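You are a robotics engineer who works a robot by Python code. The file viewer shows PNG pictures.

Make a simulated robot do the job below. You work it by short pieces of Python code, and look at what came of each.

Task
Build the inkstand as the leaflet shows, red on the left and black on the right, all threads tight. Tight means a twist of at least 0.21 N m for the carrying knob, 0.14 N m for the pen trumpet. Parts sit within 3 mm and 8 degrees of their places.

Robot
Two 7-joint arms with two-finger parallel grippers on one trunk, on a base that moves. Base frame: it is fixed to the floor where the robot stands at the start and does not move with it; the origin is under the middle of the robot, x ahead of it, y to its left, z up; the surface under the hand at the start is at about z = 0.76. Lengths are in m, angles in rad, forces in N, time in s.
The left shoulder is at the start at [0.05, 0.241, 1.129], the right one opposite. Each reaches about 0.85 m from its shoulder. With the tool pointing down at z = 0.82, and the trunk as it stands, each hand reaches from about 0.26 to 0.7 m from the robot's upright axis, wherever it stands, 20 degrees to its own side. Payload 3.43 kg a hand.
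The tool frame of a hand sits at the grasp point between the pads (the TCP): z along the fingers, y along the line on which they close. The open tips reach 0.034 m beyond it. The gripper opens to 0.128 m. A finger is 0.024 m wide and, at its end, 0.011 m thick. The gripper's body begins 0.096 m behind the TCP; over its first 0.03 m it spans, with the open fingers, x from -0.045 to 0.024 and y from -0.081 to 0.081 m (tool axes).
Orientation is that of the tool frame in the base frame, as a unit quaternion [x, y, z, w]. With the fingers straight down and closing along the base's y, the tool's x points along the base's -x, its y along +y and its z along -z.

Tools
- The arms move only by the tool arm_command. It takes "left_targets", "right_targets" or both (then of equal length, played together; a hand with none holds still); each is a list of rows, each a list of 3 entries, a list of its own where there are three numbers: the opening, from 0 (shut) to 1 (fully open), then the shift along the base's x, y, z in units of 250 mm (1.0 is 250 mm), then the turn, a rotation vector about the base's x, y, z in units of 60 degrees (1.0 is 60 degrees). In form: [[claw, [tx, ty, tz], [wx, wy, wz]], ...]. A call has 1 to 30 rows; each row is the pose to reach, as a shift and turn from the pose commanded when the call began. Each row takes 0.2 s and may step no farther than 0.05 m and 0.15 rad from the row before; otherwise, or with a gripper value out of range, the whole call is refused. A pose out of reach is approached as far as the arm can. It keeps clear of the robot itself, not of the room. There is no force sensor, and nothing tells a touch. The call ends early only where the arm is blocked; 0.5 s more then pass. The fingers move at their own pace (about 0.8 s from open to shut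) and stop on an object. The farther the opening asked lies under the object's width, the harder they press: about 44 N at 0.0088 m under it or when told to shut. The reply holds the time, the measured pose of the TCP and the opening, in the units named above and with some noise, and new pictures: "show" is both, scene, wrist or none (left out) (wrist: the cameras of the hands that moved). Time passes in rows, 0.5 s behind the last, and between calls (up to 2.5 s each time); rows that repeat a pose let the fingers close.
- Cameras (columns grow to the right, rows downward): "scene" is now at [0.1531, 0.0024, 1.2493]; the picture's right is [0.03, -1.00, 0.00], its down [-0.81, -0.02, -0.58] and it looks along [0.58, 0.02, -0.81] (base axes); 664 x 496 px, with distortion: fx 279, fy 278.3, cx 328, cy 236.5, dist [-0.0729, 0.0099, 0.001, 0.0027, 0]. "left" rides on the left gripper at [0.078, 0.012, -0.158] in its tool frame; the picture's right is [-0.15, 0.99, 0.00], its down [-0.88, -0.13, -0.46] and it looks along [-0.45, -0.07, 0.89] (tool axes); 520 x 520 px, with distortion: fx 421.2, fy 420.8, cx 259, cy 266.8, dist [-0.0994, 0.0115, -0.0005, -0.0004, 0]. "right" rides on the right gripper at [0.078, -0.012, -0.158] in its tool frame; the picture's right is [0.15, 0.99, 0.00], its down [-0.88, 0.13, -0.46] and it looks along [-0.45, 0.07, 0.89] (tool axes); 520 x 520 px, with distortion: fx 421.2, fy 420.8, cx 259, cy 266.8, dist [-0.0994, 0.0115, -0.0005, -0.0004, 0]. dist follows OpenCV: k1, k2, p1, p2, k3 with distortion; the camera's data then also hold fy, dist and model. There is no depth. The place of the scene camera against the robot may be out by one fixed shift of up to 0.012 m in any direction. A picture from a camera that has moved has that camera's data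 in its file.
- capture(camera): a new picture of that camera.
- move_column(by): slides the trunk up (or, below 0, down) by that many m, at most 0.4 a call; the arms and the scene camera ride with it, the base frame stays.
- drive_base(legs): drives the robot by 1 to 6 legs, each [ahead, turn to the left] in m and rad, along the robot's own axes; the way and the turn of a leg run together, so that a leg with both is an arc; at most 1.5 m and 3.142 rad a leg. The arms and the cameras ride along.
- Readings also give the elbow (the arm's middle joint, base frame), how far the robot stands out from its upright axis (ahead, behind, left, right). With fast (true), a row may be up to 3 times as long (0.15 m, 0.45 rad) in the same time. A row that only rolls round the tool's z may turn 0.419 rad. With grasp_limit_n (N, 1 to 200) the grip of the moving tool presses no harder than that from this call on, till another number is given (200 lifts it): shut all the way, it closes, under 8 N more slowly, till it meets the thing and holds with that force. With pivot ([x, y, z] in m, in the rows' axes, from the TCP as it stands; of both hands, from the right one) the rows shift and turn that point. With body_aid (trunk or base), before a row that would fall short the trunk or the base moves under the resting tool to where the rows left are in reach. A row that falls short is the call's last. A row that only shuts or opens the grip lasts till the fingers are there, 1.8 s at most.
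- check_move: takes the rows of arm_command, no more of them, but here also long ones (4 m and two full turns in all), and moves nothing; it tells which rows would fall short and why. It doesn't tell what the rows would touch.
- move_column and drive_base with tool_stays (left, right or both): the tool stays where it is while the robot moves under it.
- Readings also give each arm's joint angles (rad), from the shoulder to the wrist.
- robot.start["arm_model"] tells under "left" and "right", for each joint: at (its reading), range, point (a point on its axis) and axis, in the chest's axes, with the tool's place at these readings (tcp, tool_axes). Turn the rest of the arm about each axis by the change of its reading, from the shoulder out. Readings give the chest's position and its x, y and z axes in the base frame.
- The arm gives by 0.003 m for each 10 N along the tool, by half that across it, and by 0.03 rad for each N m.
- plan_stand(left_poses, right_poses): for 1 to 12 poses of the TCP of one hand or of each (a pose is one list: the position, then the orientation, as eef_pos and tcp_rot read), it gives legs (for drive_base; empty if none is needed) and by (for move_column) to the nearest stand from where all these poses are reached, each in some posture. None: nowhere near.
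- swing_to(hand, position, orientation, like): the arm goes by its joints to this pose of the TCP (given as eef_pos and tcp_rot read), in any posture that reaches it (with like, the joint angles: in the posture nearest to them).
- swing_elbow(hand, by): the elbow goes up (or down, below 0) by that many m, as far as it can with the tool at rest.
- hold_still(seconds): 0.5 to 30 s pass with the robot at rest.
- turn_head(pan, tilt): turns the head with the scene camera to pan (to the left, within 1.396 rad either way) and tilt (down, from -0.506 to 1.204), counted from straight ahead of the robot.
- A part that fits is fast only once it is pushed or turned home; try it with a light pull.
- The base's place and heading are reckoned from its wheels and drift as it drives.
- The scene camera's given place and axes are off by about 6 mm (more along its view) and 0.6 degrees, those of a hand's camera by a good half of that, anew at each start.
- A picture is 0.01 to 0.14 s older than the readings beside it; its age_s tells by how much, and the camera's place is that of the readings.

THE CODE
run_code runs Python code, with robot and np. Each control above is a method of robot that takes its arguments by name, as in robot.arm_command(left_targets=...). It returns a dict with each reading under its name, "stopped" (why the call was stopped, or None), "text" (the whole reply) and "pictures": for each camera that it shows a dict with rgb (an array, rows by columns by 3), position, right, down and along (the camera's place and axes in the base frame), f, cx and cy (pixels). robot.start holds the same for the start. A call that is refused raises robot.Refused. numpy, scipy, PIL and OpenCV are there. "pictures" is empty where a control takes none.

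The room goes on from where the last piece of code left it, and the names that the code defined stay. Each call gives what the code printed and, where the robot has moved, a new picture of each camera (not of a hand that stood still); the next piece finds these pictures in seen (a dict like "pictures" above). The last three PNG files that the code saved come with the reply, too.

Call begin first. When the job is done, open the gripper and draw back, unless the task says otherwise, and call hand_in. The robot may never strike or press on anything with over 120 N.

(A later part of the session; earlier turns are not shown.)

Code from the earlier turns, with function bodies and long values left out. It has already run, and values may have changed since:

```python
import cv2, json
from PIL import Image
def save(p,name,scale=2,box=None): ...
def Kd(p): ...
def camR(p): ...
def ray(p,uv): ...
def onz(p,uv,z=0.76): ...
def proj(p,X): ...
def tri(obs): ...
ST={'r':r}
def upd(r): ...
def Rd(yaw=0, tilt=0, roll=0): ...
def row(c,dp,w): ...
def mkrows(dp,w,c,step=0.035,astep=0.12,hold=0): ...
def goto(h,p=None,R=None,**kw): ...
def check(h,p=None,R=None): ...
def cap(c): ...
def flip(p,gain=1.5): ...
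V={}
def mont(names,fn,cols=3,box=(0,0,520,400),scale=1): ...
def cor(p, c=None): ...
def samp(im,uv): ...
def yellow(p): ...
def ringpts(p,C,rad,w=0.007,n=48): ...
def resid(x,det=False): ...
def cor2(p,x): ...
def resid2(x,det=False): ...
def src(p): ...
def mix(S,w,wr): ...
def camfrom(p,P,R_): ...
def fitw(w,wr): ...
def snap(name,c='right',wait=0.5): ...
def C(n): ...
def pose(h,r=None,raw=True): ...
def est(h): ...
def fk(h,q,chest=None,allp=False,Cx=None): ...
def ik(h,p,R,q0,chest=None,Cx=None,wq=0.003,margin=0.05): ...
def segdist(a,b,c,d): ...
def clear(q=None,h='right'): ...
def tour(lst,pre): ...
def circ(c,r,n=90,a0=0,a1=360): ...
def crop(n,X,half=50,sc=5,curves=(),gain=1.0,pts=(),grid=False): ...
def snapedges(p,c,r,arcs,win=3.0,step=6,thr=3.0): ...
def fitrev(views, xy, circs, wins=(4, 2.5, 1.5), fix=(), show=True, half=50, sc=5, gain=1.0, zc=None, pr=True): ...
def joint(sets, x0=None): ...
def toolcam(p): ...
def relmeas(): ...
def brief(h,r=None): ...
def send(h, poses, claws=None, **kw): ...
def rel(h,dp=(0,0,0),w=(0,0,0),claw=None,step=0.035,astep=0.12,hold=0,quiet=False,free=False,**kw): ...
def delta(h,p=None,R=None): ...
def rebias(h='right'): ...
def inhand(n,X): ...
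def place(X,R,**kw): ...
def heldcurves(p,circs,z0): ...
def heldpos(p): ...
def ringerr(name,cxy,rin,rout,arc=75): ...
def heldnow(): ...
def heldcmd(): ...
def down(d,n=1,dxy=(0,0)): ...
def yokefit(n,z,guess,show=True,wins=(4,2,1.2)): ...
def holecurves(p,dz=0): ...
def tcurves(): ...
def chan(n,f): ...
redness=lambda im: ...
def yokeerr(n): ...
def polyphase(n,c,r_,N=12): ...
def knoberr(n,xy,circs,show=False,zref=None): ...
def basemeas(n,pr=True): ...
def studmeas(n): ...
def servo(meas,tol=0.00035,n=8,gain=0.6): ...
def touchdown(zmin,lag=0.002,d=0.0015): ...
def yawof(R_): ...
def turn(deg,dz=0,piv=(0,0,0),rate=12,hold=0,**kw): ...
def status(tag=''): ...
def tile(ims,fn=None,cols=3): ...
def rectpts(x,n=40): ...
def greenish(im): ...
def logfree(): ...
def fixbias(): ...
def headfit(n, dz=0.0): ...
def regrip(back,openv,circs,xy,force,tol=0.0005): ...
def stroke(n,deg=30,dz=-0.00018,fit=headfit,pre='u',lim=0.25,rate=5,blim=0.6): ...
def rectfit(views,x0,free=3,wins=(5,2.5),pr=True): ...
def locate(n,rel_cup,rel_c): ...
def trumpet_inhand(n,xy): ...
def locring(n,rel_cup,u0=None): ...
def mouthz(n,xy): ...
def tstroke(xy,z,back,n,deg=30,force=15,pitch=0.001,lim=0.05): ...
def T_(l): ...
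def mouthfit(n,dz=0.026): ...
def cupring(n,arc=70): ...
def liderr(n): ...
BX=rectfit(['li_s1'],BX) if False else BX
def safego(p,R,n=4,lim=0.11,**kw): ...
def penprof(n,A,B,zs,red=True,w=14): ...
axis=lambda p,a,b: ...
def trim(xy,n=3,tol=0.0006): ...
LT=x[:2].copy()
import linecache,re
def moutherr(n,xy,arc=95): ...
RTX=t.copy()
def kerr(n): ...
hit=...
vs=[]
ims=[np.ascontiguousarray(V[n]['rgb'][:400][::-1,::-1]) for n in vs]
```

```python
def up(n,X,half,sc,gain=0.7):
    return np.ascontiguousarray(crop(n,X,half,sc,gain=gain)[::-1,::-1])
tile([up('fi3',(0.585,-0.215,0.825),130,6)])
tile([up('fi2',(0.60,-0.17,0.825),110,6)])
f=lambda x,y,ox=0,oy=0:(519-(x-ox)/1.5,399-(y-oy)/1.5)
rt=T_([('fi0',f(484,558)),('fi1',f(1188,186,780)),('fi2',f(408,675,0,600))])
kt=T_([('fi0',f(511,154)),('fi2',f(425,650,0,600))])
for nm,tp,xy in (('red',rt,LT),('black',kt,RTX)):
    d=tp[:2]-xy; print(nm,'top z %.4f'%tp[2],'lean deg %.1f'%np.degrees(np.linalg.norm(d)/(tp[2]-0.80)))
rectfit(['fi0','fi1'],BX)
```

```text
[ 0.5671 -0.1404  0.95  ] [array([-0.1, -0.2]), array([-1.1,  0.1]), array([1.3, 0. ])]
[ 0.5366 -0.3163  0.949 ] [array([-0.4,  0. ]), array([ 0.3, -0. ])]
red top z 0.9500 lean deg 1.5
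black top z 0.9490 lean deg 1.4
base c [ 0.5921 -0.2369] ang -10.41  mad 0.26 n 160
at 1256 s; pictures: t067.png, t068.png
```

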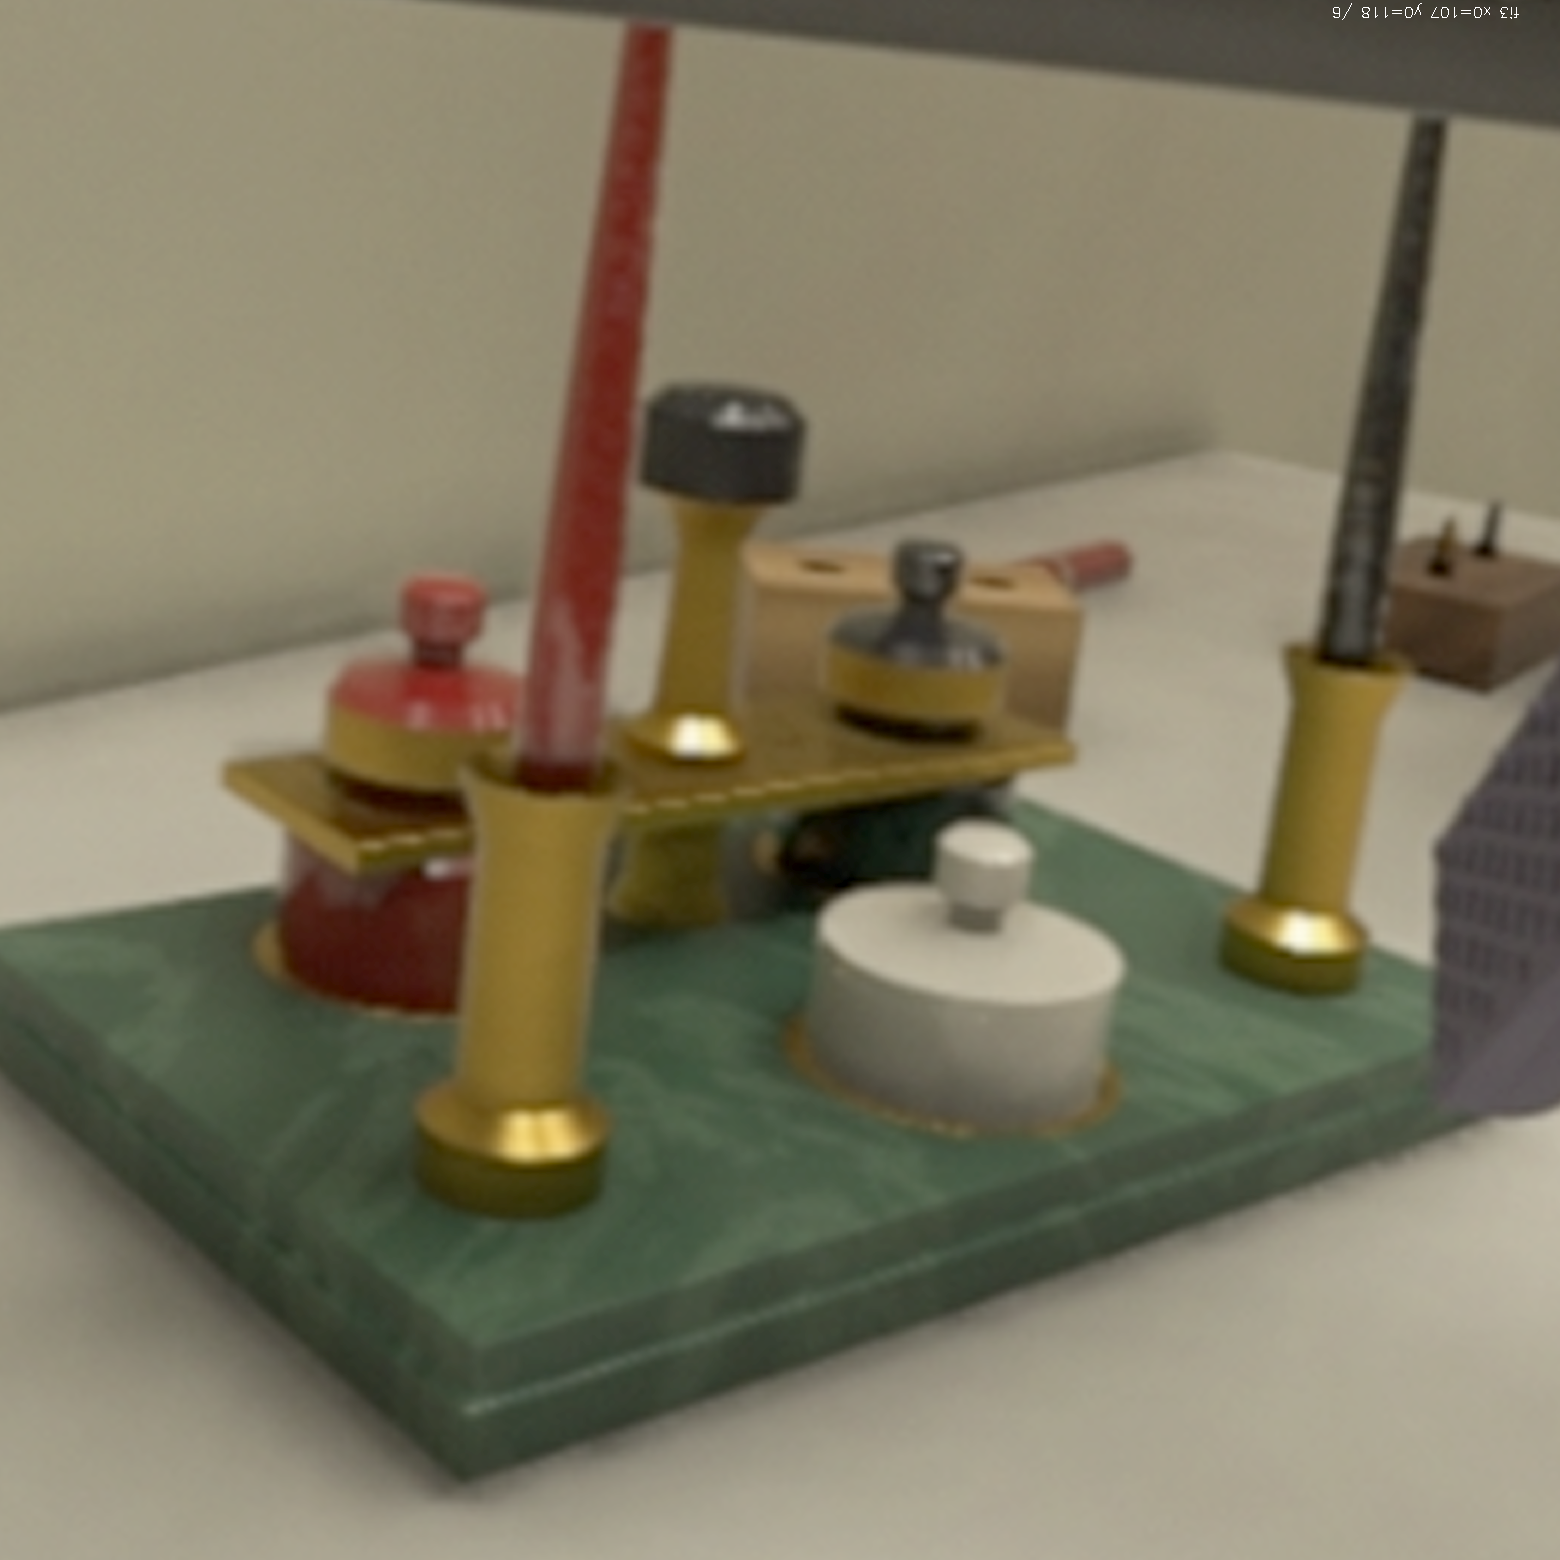

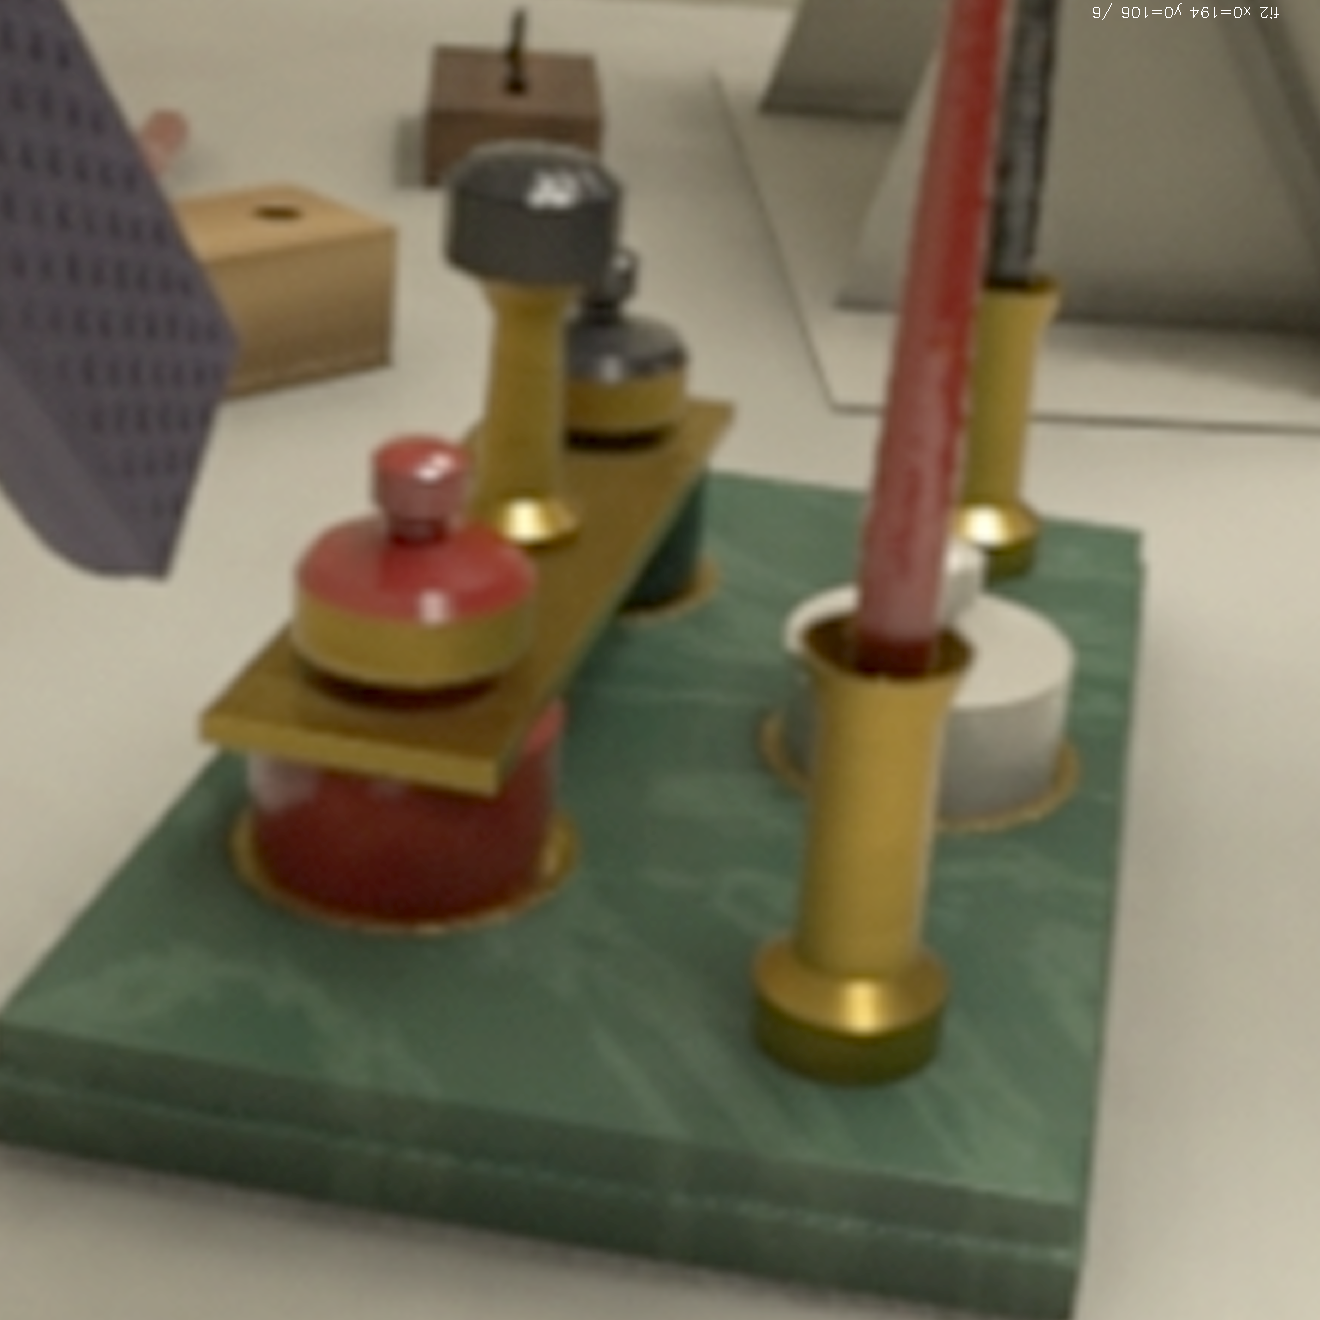

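```python
im=Image.open('l3.png')
a=im.crop((730,610,1090,890)).resize((1440,1120),Image.BICUBIC); a.save('z1.png')
im1=Image.open('l1.png')
b=np.hstack([np.array(im1.crop((600,980,860,1180)).resize((780,600),Image.BICUBIC)),np.array(im1.crop((280,1000,540,1200)).resize((780,600),Image.BICUBIC))])
im2=Image.open('l2.png')
c=np.hstack([np.array(im2.crop((880,660,1180,890)).resize((780,600),Image.BICUBIC)),np.array(im2.crop((240,930,520,1110)).resize((780,600),Image.BICUBIC))])
Image.fromarray(np.vstack([b,c])).save('z2.png')
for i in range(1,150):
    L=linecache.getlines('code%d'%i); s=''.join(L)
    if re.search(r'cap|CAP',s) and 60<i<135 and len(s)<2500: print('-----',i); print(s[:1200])
```

```text
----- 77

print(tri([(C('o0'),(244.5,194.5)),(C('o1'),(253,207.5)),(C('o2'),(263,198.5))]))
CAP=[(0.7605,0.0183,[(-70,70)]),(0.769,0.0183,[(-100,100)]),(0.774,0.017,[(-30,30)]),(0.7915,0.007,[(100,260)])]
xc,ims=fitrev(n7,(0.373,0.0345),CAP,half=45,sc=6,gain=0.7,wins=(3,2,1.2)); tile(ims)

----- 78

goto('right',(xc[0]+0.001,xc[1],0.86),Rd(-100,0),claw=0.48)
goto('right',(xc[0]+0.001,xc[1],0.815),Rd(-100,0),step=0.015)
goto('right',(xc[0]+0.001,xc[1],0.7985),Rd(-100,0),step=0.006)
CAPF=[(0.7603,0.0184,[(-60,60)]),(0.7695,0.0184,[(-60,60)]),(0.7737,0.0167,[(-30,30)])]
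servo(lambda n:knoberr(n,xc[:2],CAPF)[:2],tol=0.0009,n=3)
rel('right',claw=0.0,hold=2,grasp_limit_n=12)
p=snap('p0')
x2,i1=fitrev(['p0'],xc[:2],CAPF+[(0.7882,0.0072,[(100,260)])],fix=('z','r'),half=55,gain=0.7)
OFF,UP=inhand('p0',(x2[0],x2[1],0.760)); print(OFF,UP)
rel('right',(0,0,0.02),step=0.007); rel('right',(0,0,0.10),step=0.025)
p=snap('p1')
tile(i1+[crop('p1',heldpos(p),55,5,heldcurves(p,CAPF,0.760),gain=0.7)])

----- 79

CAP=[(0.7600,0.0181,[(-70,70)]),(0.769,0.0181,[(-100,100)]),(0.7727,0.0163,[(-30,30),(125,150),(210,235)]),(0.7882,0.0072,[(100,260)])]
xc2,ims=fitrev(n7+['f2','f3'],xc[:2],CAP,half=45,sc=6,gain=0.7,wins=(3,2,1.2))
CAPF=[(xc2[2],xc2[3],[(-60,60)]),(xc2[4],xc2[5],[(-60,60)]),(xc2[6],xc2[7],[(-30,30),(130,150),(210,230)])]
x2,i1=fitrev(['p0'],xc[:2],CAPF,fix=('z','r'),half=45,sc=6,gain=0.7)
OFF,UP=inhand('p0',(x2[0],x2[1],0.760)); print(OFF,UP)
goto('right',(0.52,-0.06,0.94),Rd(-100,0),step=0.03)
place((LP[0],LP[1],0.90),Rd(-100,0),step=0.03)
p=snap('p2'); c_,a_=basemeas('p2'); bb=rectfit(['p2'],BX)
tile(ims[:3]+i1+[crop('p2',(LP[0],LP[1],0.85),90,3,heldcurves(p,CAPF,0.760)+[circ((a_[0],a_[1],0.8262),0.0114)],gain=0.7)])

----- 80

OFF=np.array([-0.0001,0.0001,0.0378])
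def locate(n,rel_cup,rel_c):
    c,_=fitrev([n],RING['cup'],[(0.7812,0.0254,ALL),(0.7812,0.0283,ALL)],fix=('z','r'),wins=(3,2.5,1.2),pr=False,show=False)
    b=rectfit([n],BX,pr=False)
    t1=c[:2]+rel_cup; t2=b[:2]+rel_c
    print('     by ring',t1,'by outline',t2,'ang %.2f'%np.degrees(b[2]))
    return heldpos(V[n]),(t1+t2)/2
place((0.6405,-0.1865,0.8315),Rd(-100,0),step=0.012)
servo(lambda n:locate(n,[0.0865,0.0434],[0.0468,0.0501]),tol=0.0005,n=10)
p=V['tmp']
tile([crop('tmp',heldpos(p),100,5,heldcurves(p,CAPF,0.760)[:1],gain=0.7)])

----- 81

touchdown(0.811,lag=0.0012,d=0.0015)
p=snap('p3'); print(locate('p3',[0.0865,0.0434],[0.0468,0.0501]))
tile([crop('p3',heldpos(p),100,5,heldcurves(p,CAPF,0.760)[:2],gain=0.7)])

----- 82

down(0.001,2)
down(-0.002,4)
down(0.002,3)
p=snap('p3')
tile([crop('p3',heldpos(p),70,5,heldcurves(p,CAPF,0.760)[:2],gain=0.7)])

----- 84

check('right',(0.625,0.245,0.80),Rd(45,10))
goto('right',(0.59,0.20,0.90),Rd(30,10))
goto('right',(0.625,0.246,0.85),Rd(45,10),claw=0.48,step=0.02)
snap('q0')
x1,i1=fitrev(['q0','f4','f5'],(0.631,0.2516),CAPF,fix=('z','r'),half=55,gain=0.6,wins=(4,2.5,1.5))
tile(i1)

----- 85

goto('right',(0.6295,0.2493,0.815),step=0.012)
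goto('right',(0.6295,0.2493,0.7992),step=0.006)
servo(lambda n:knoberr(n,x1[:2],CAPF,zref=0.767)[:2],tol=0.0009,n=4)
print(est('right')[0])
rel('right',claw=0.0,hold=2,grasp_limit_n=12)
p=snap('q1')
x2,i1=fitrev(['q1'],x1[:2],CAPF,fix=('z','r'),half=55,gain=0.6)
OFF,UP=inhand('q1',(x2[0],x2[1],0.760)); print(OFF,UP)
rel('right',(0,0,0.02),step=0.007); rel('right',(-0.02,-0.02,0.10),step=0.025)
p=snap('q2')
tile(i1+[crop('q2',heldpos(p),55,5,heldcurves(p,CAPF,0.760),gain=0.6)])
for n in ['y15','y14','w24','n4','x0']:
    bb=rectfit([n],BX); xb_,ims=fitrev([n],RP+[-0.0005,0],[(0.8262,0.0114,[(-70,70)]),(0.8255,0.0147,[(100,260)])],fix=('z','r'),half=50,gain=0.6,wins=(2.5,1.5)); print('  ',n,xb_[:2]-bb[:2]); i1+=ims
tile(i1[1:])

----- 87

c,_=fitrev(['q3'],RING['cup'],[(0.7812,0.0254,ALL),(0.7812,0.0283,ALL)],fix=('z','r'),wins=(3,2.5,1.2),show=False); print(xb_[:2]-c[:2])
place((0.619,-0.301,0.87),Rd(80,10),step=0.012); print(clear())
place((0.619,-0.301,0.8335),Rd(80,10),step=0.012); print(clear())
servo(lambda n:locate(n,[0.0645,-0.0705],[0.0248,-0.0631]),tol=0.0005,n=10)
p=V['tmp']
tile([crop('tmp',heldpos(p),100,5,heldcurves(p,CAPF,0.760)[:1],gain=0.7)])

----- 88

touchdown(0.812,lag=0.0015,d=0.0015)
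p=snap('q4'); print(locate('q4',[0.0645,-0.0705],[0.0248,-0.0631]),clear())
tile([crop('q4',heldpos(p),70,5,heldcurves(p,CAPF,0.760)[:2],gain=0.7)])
at 1256 s; pictures: z1.png, z2.png
```

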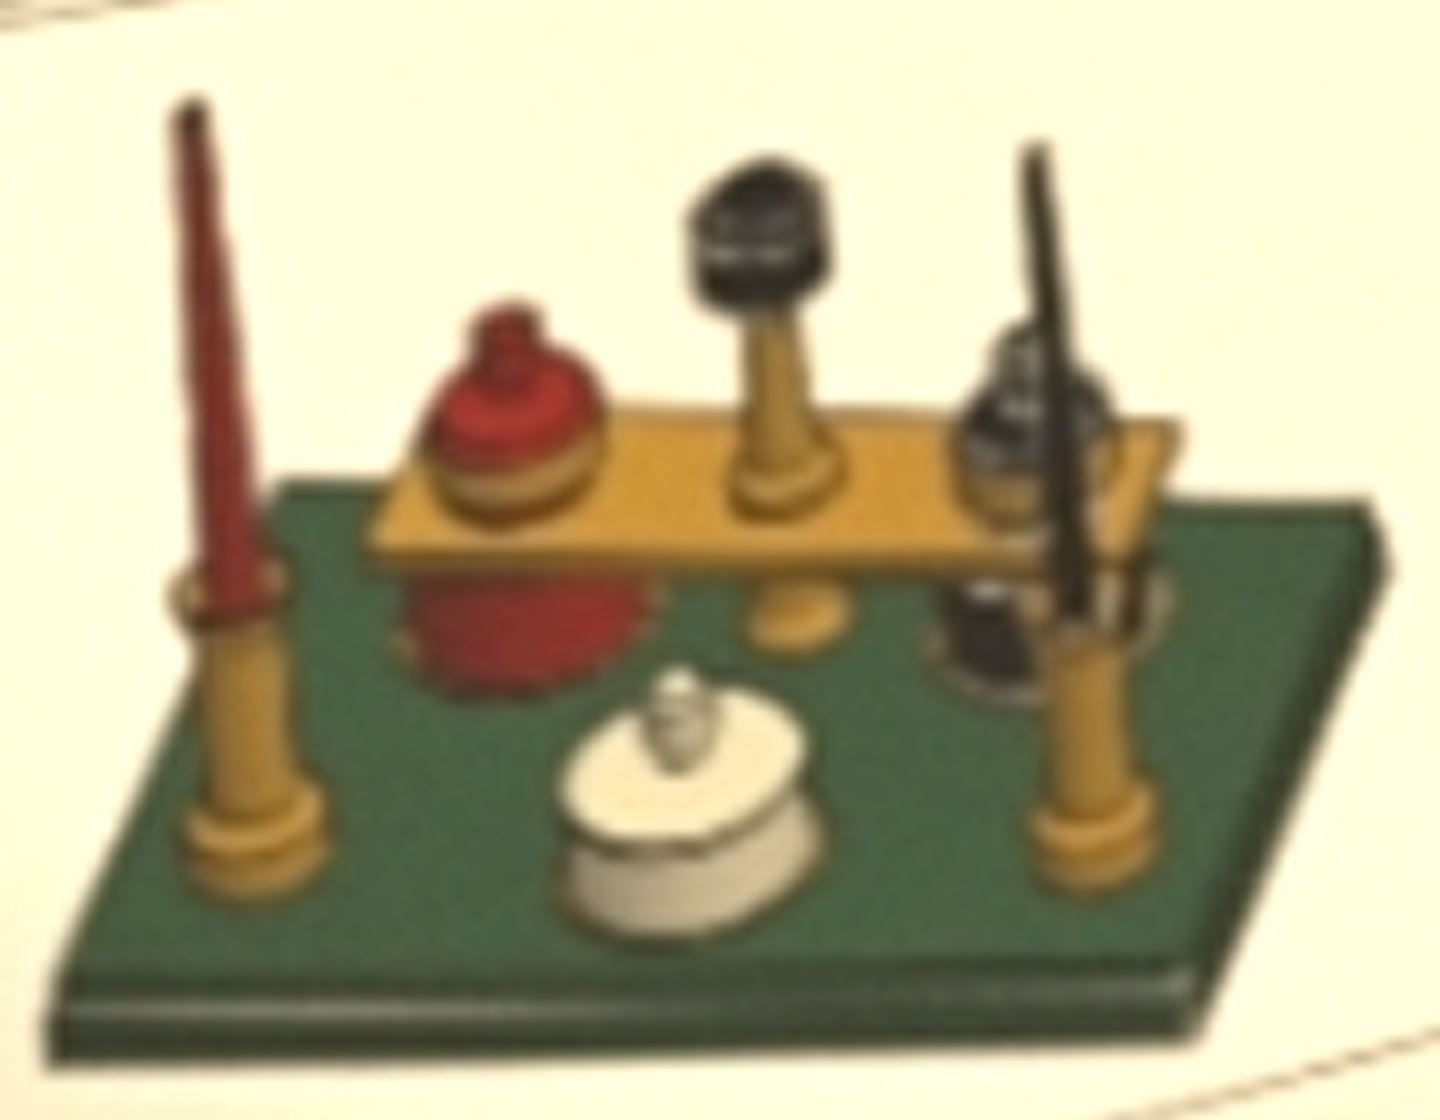

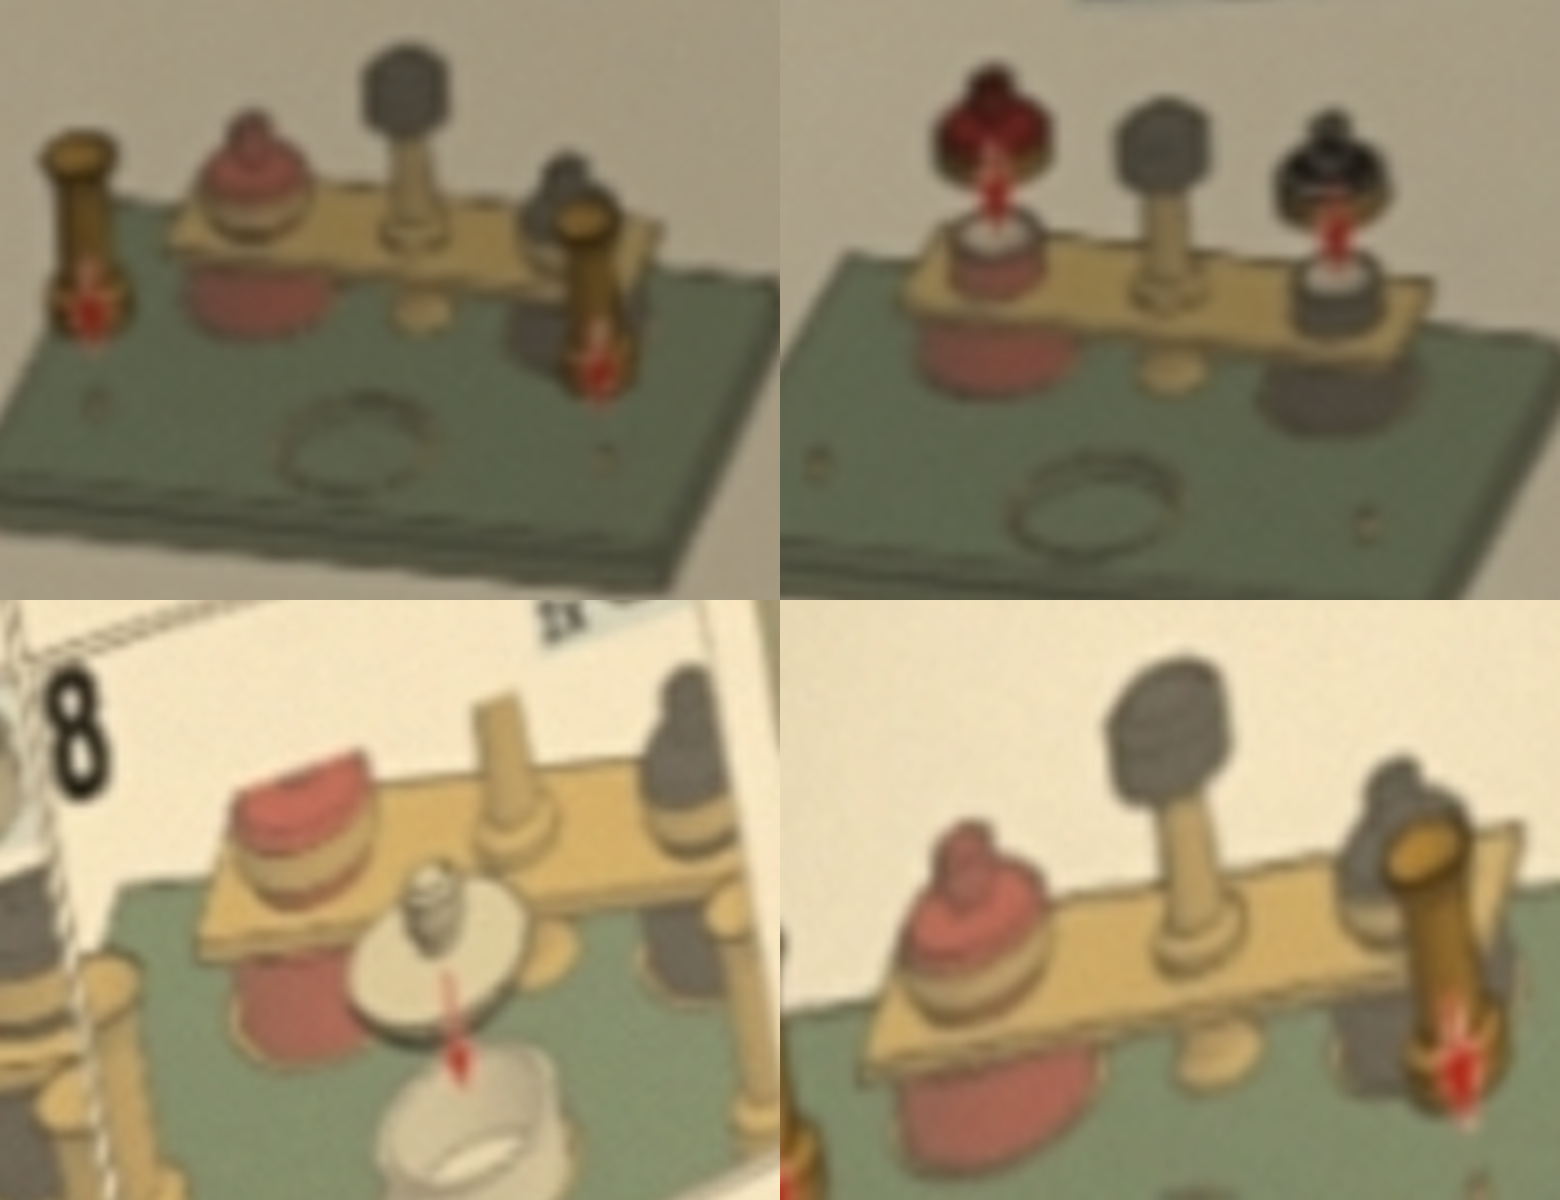

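```python
check('right',(0.44,0.10,1.05),Rd(-30,10))
rel('right',(-0.01,0.04,0.06),quiet=True)
safego((0.44,0.10,1.05),Rd(-30,10),n=3,claw=1.0)
upd(robot.hold_still(seconds=3)); snap('end','scene')
print(ST['r']['right_finger_gap'],ST['r']['left_finger_gap'])
tile([crop(V['end'],(450,310),130,5,gain=0.9)])
```

```text
every row is in reach
r t 1260.2 [0.4413 0.103  1.0505] ypr -29.8 9.9 -0.1 err mm [1.3 3.  0.5] deg [-0.05  0.14  0.17] gap 0.1279 q [1.955, 0.335, -1.737, 1.962, -1.344, 1.548, -0.604] 
   clear ([np.float64(0.392), np.float64(0.424), np.float64(0.563)], array([ 0.5152, -0.1531,  1.3262]))
0.1279 0.128
at 1264 s; pictures: scene, right, t069.png
```

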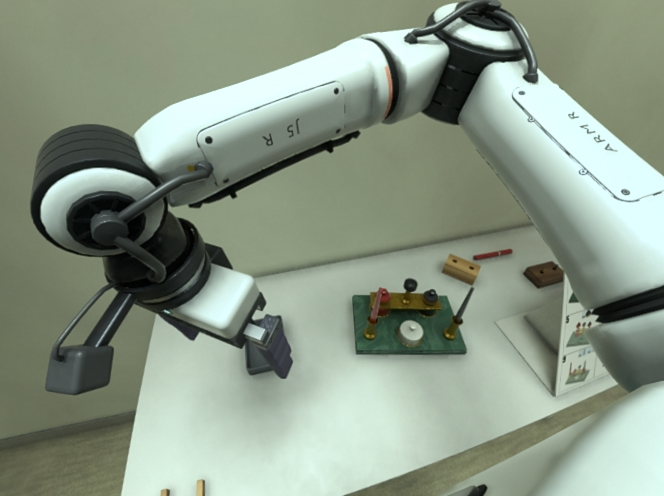

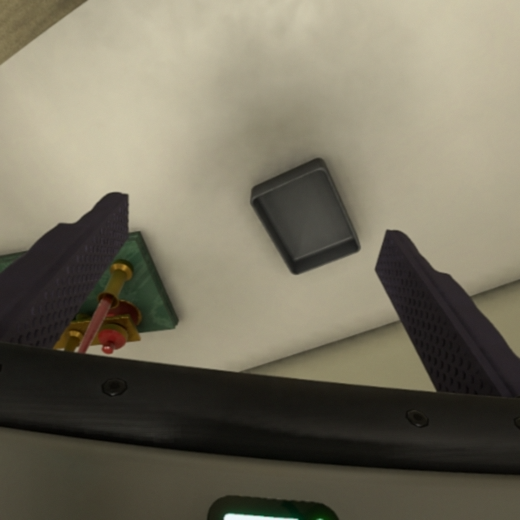

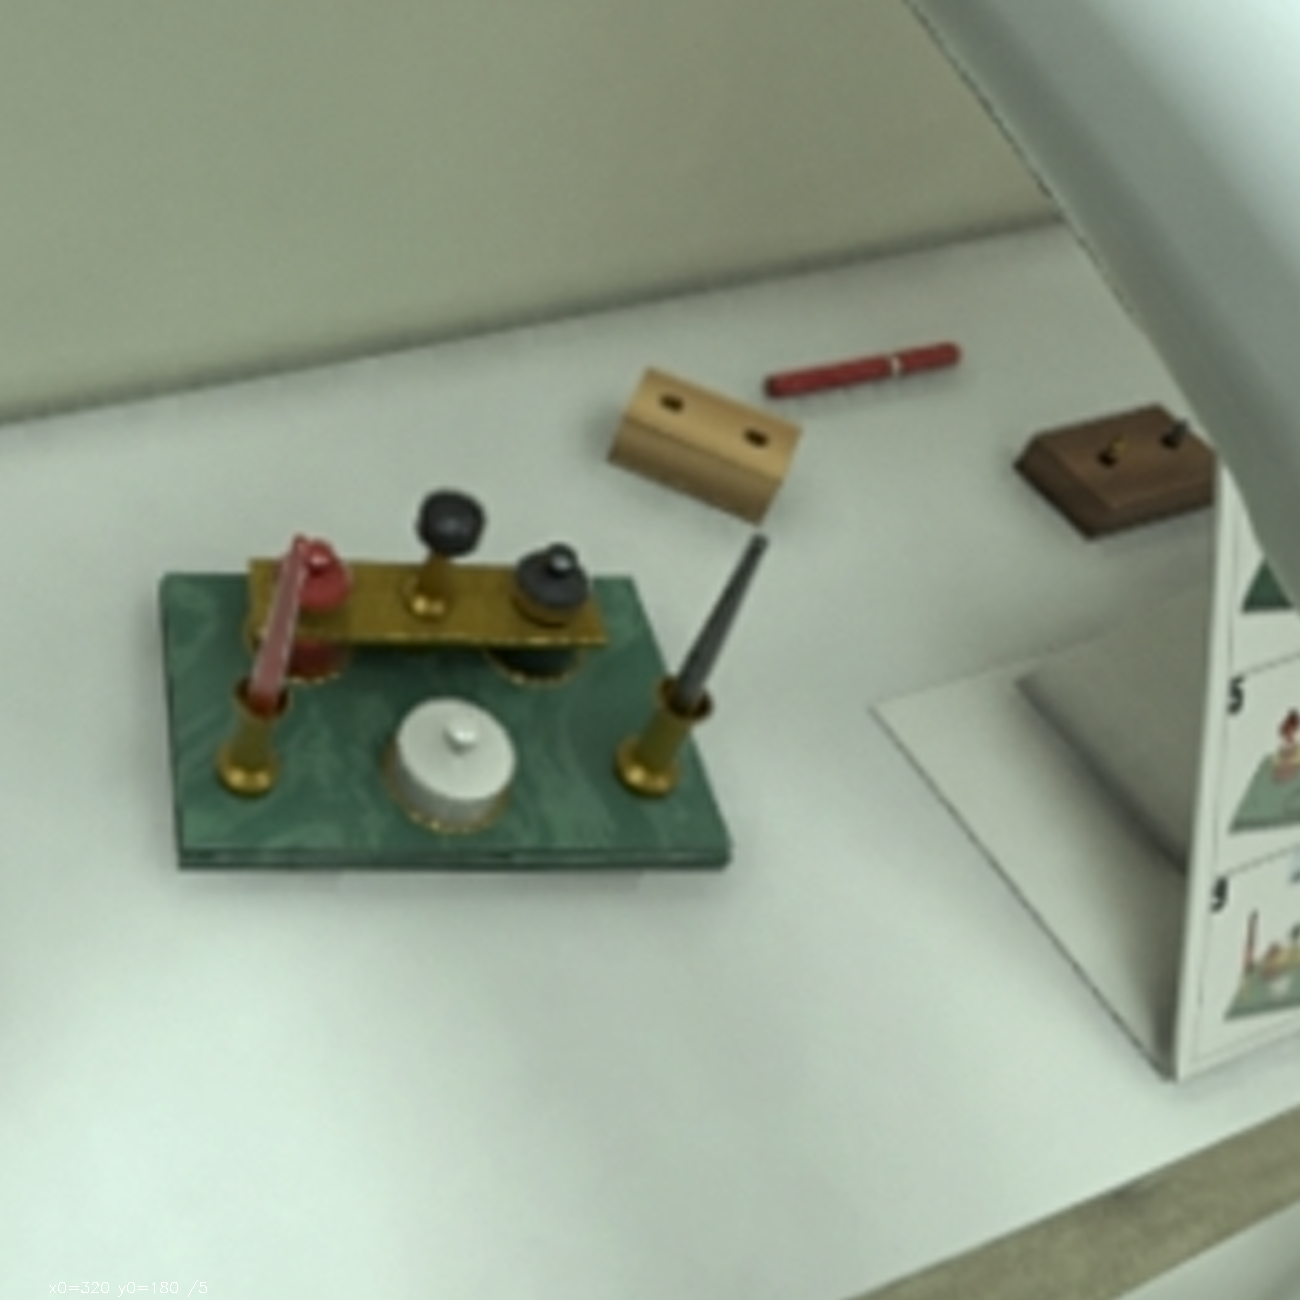

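Request:
hand_in()

```text
Handed in.
```

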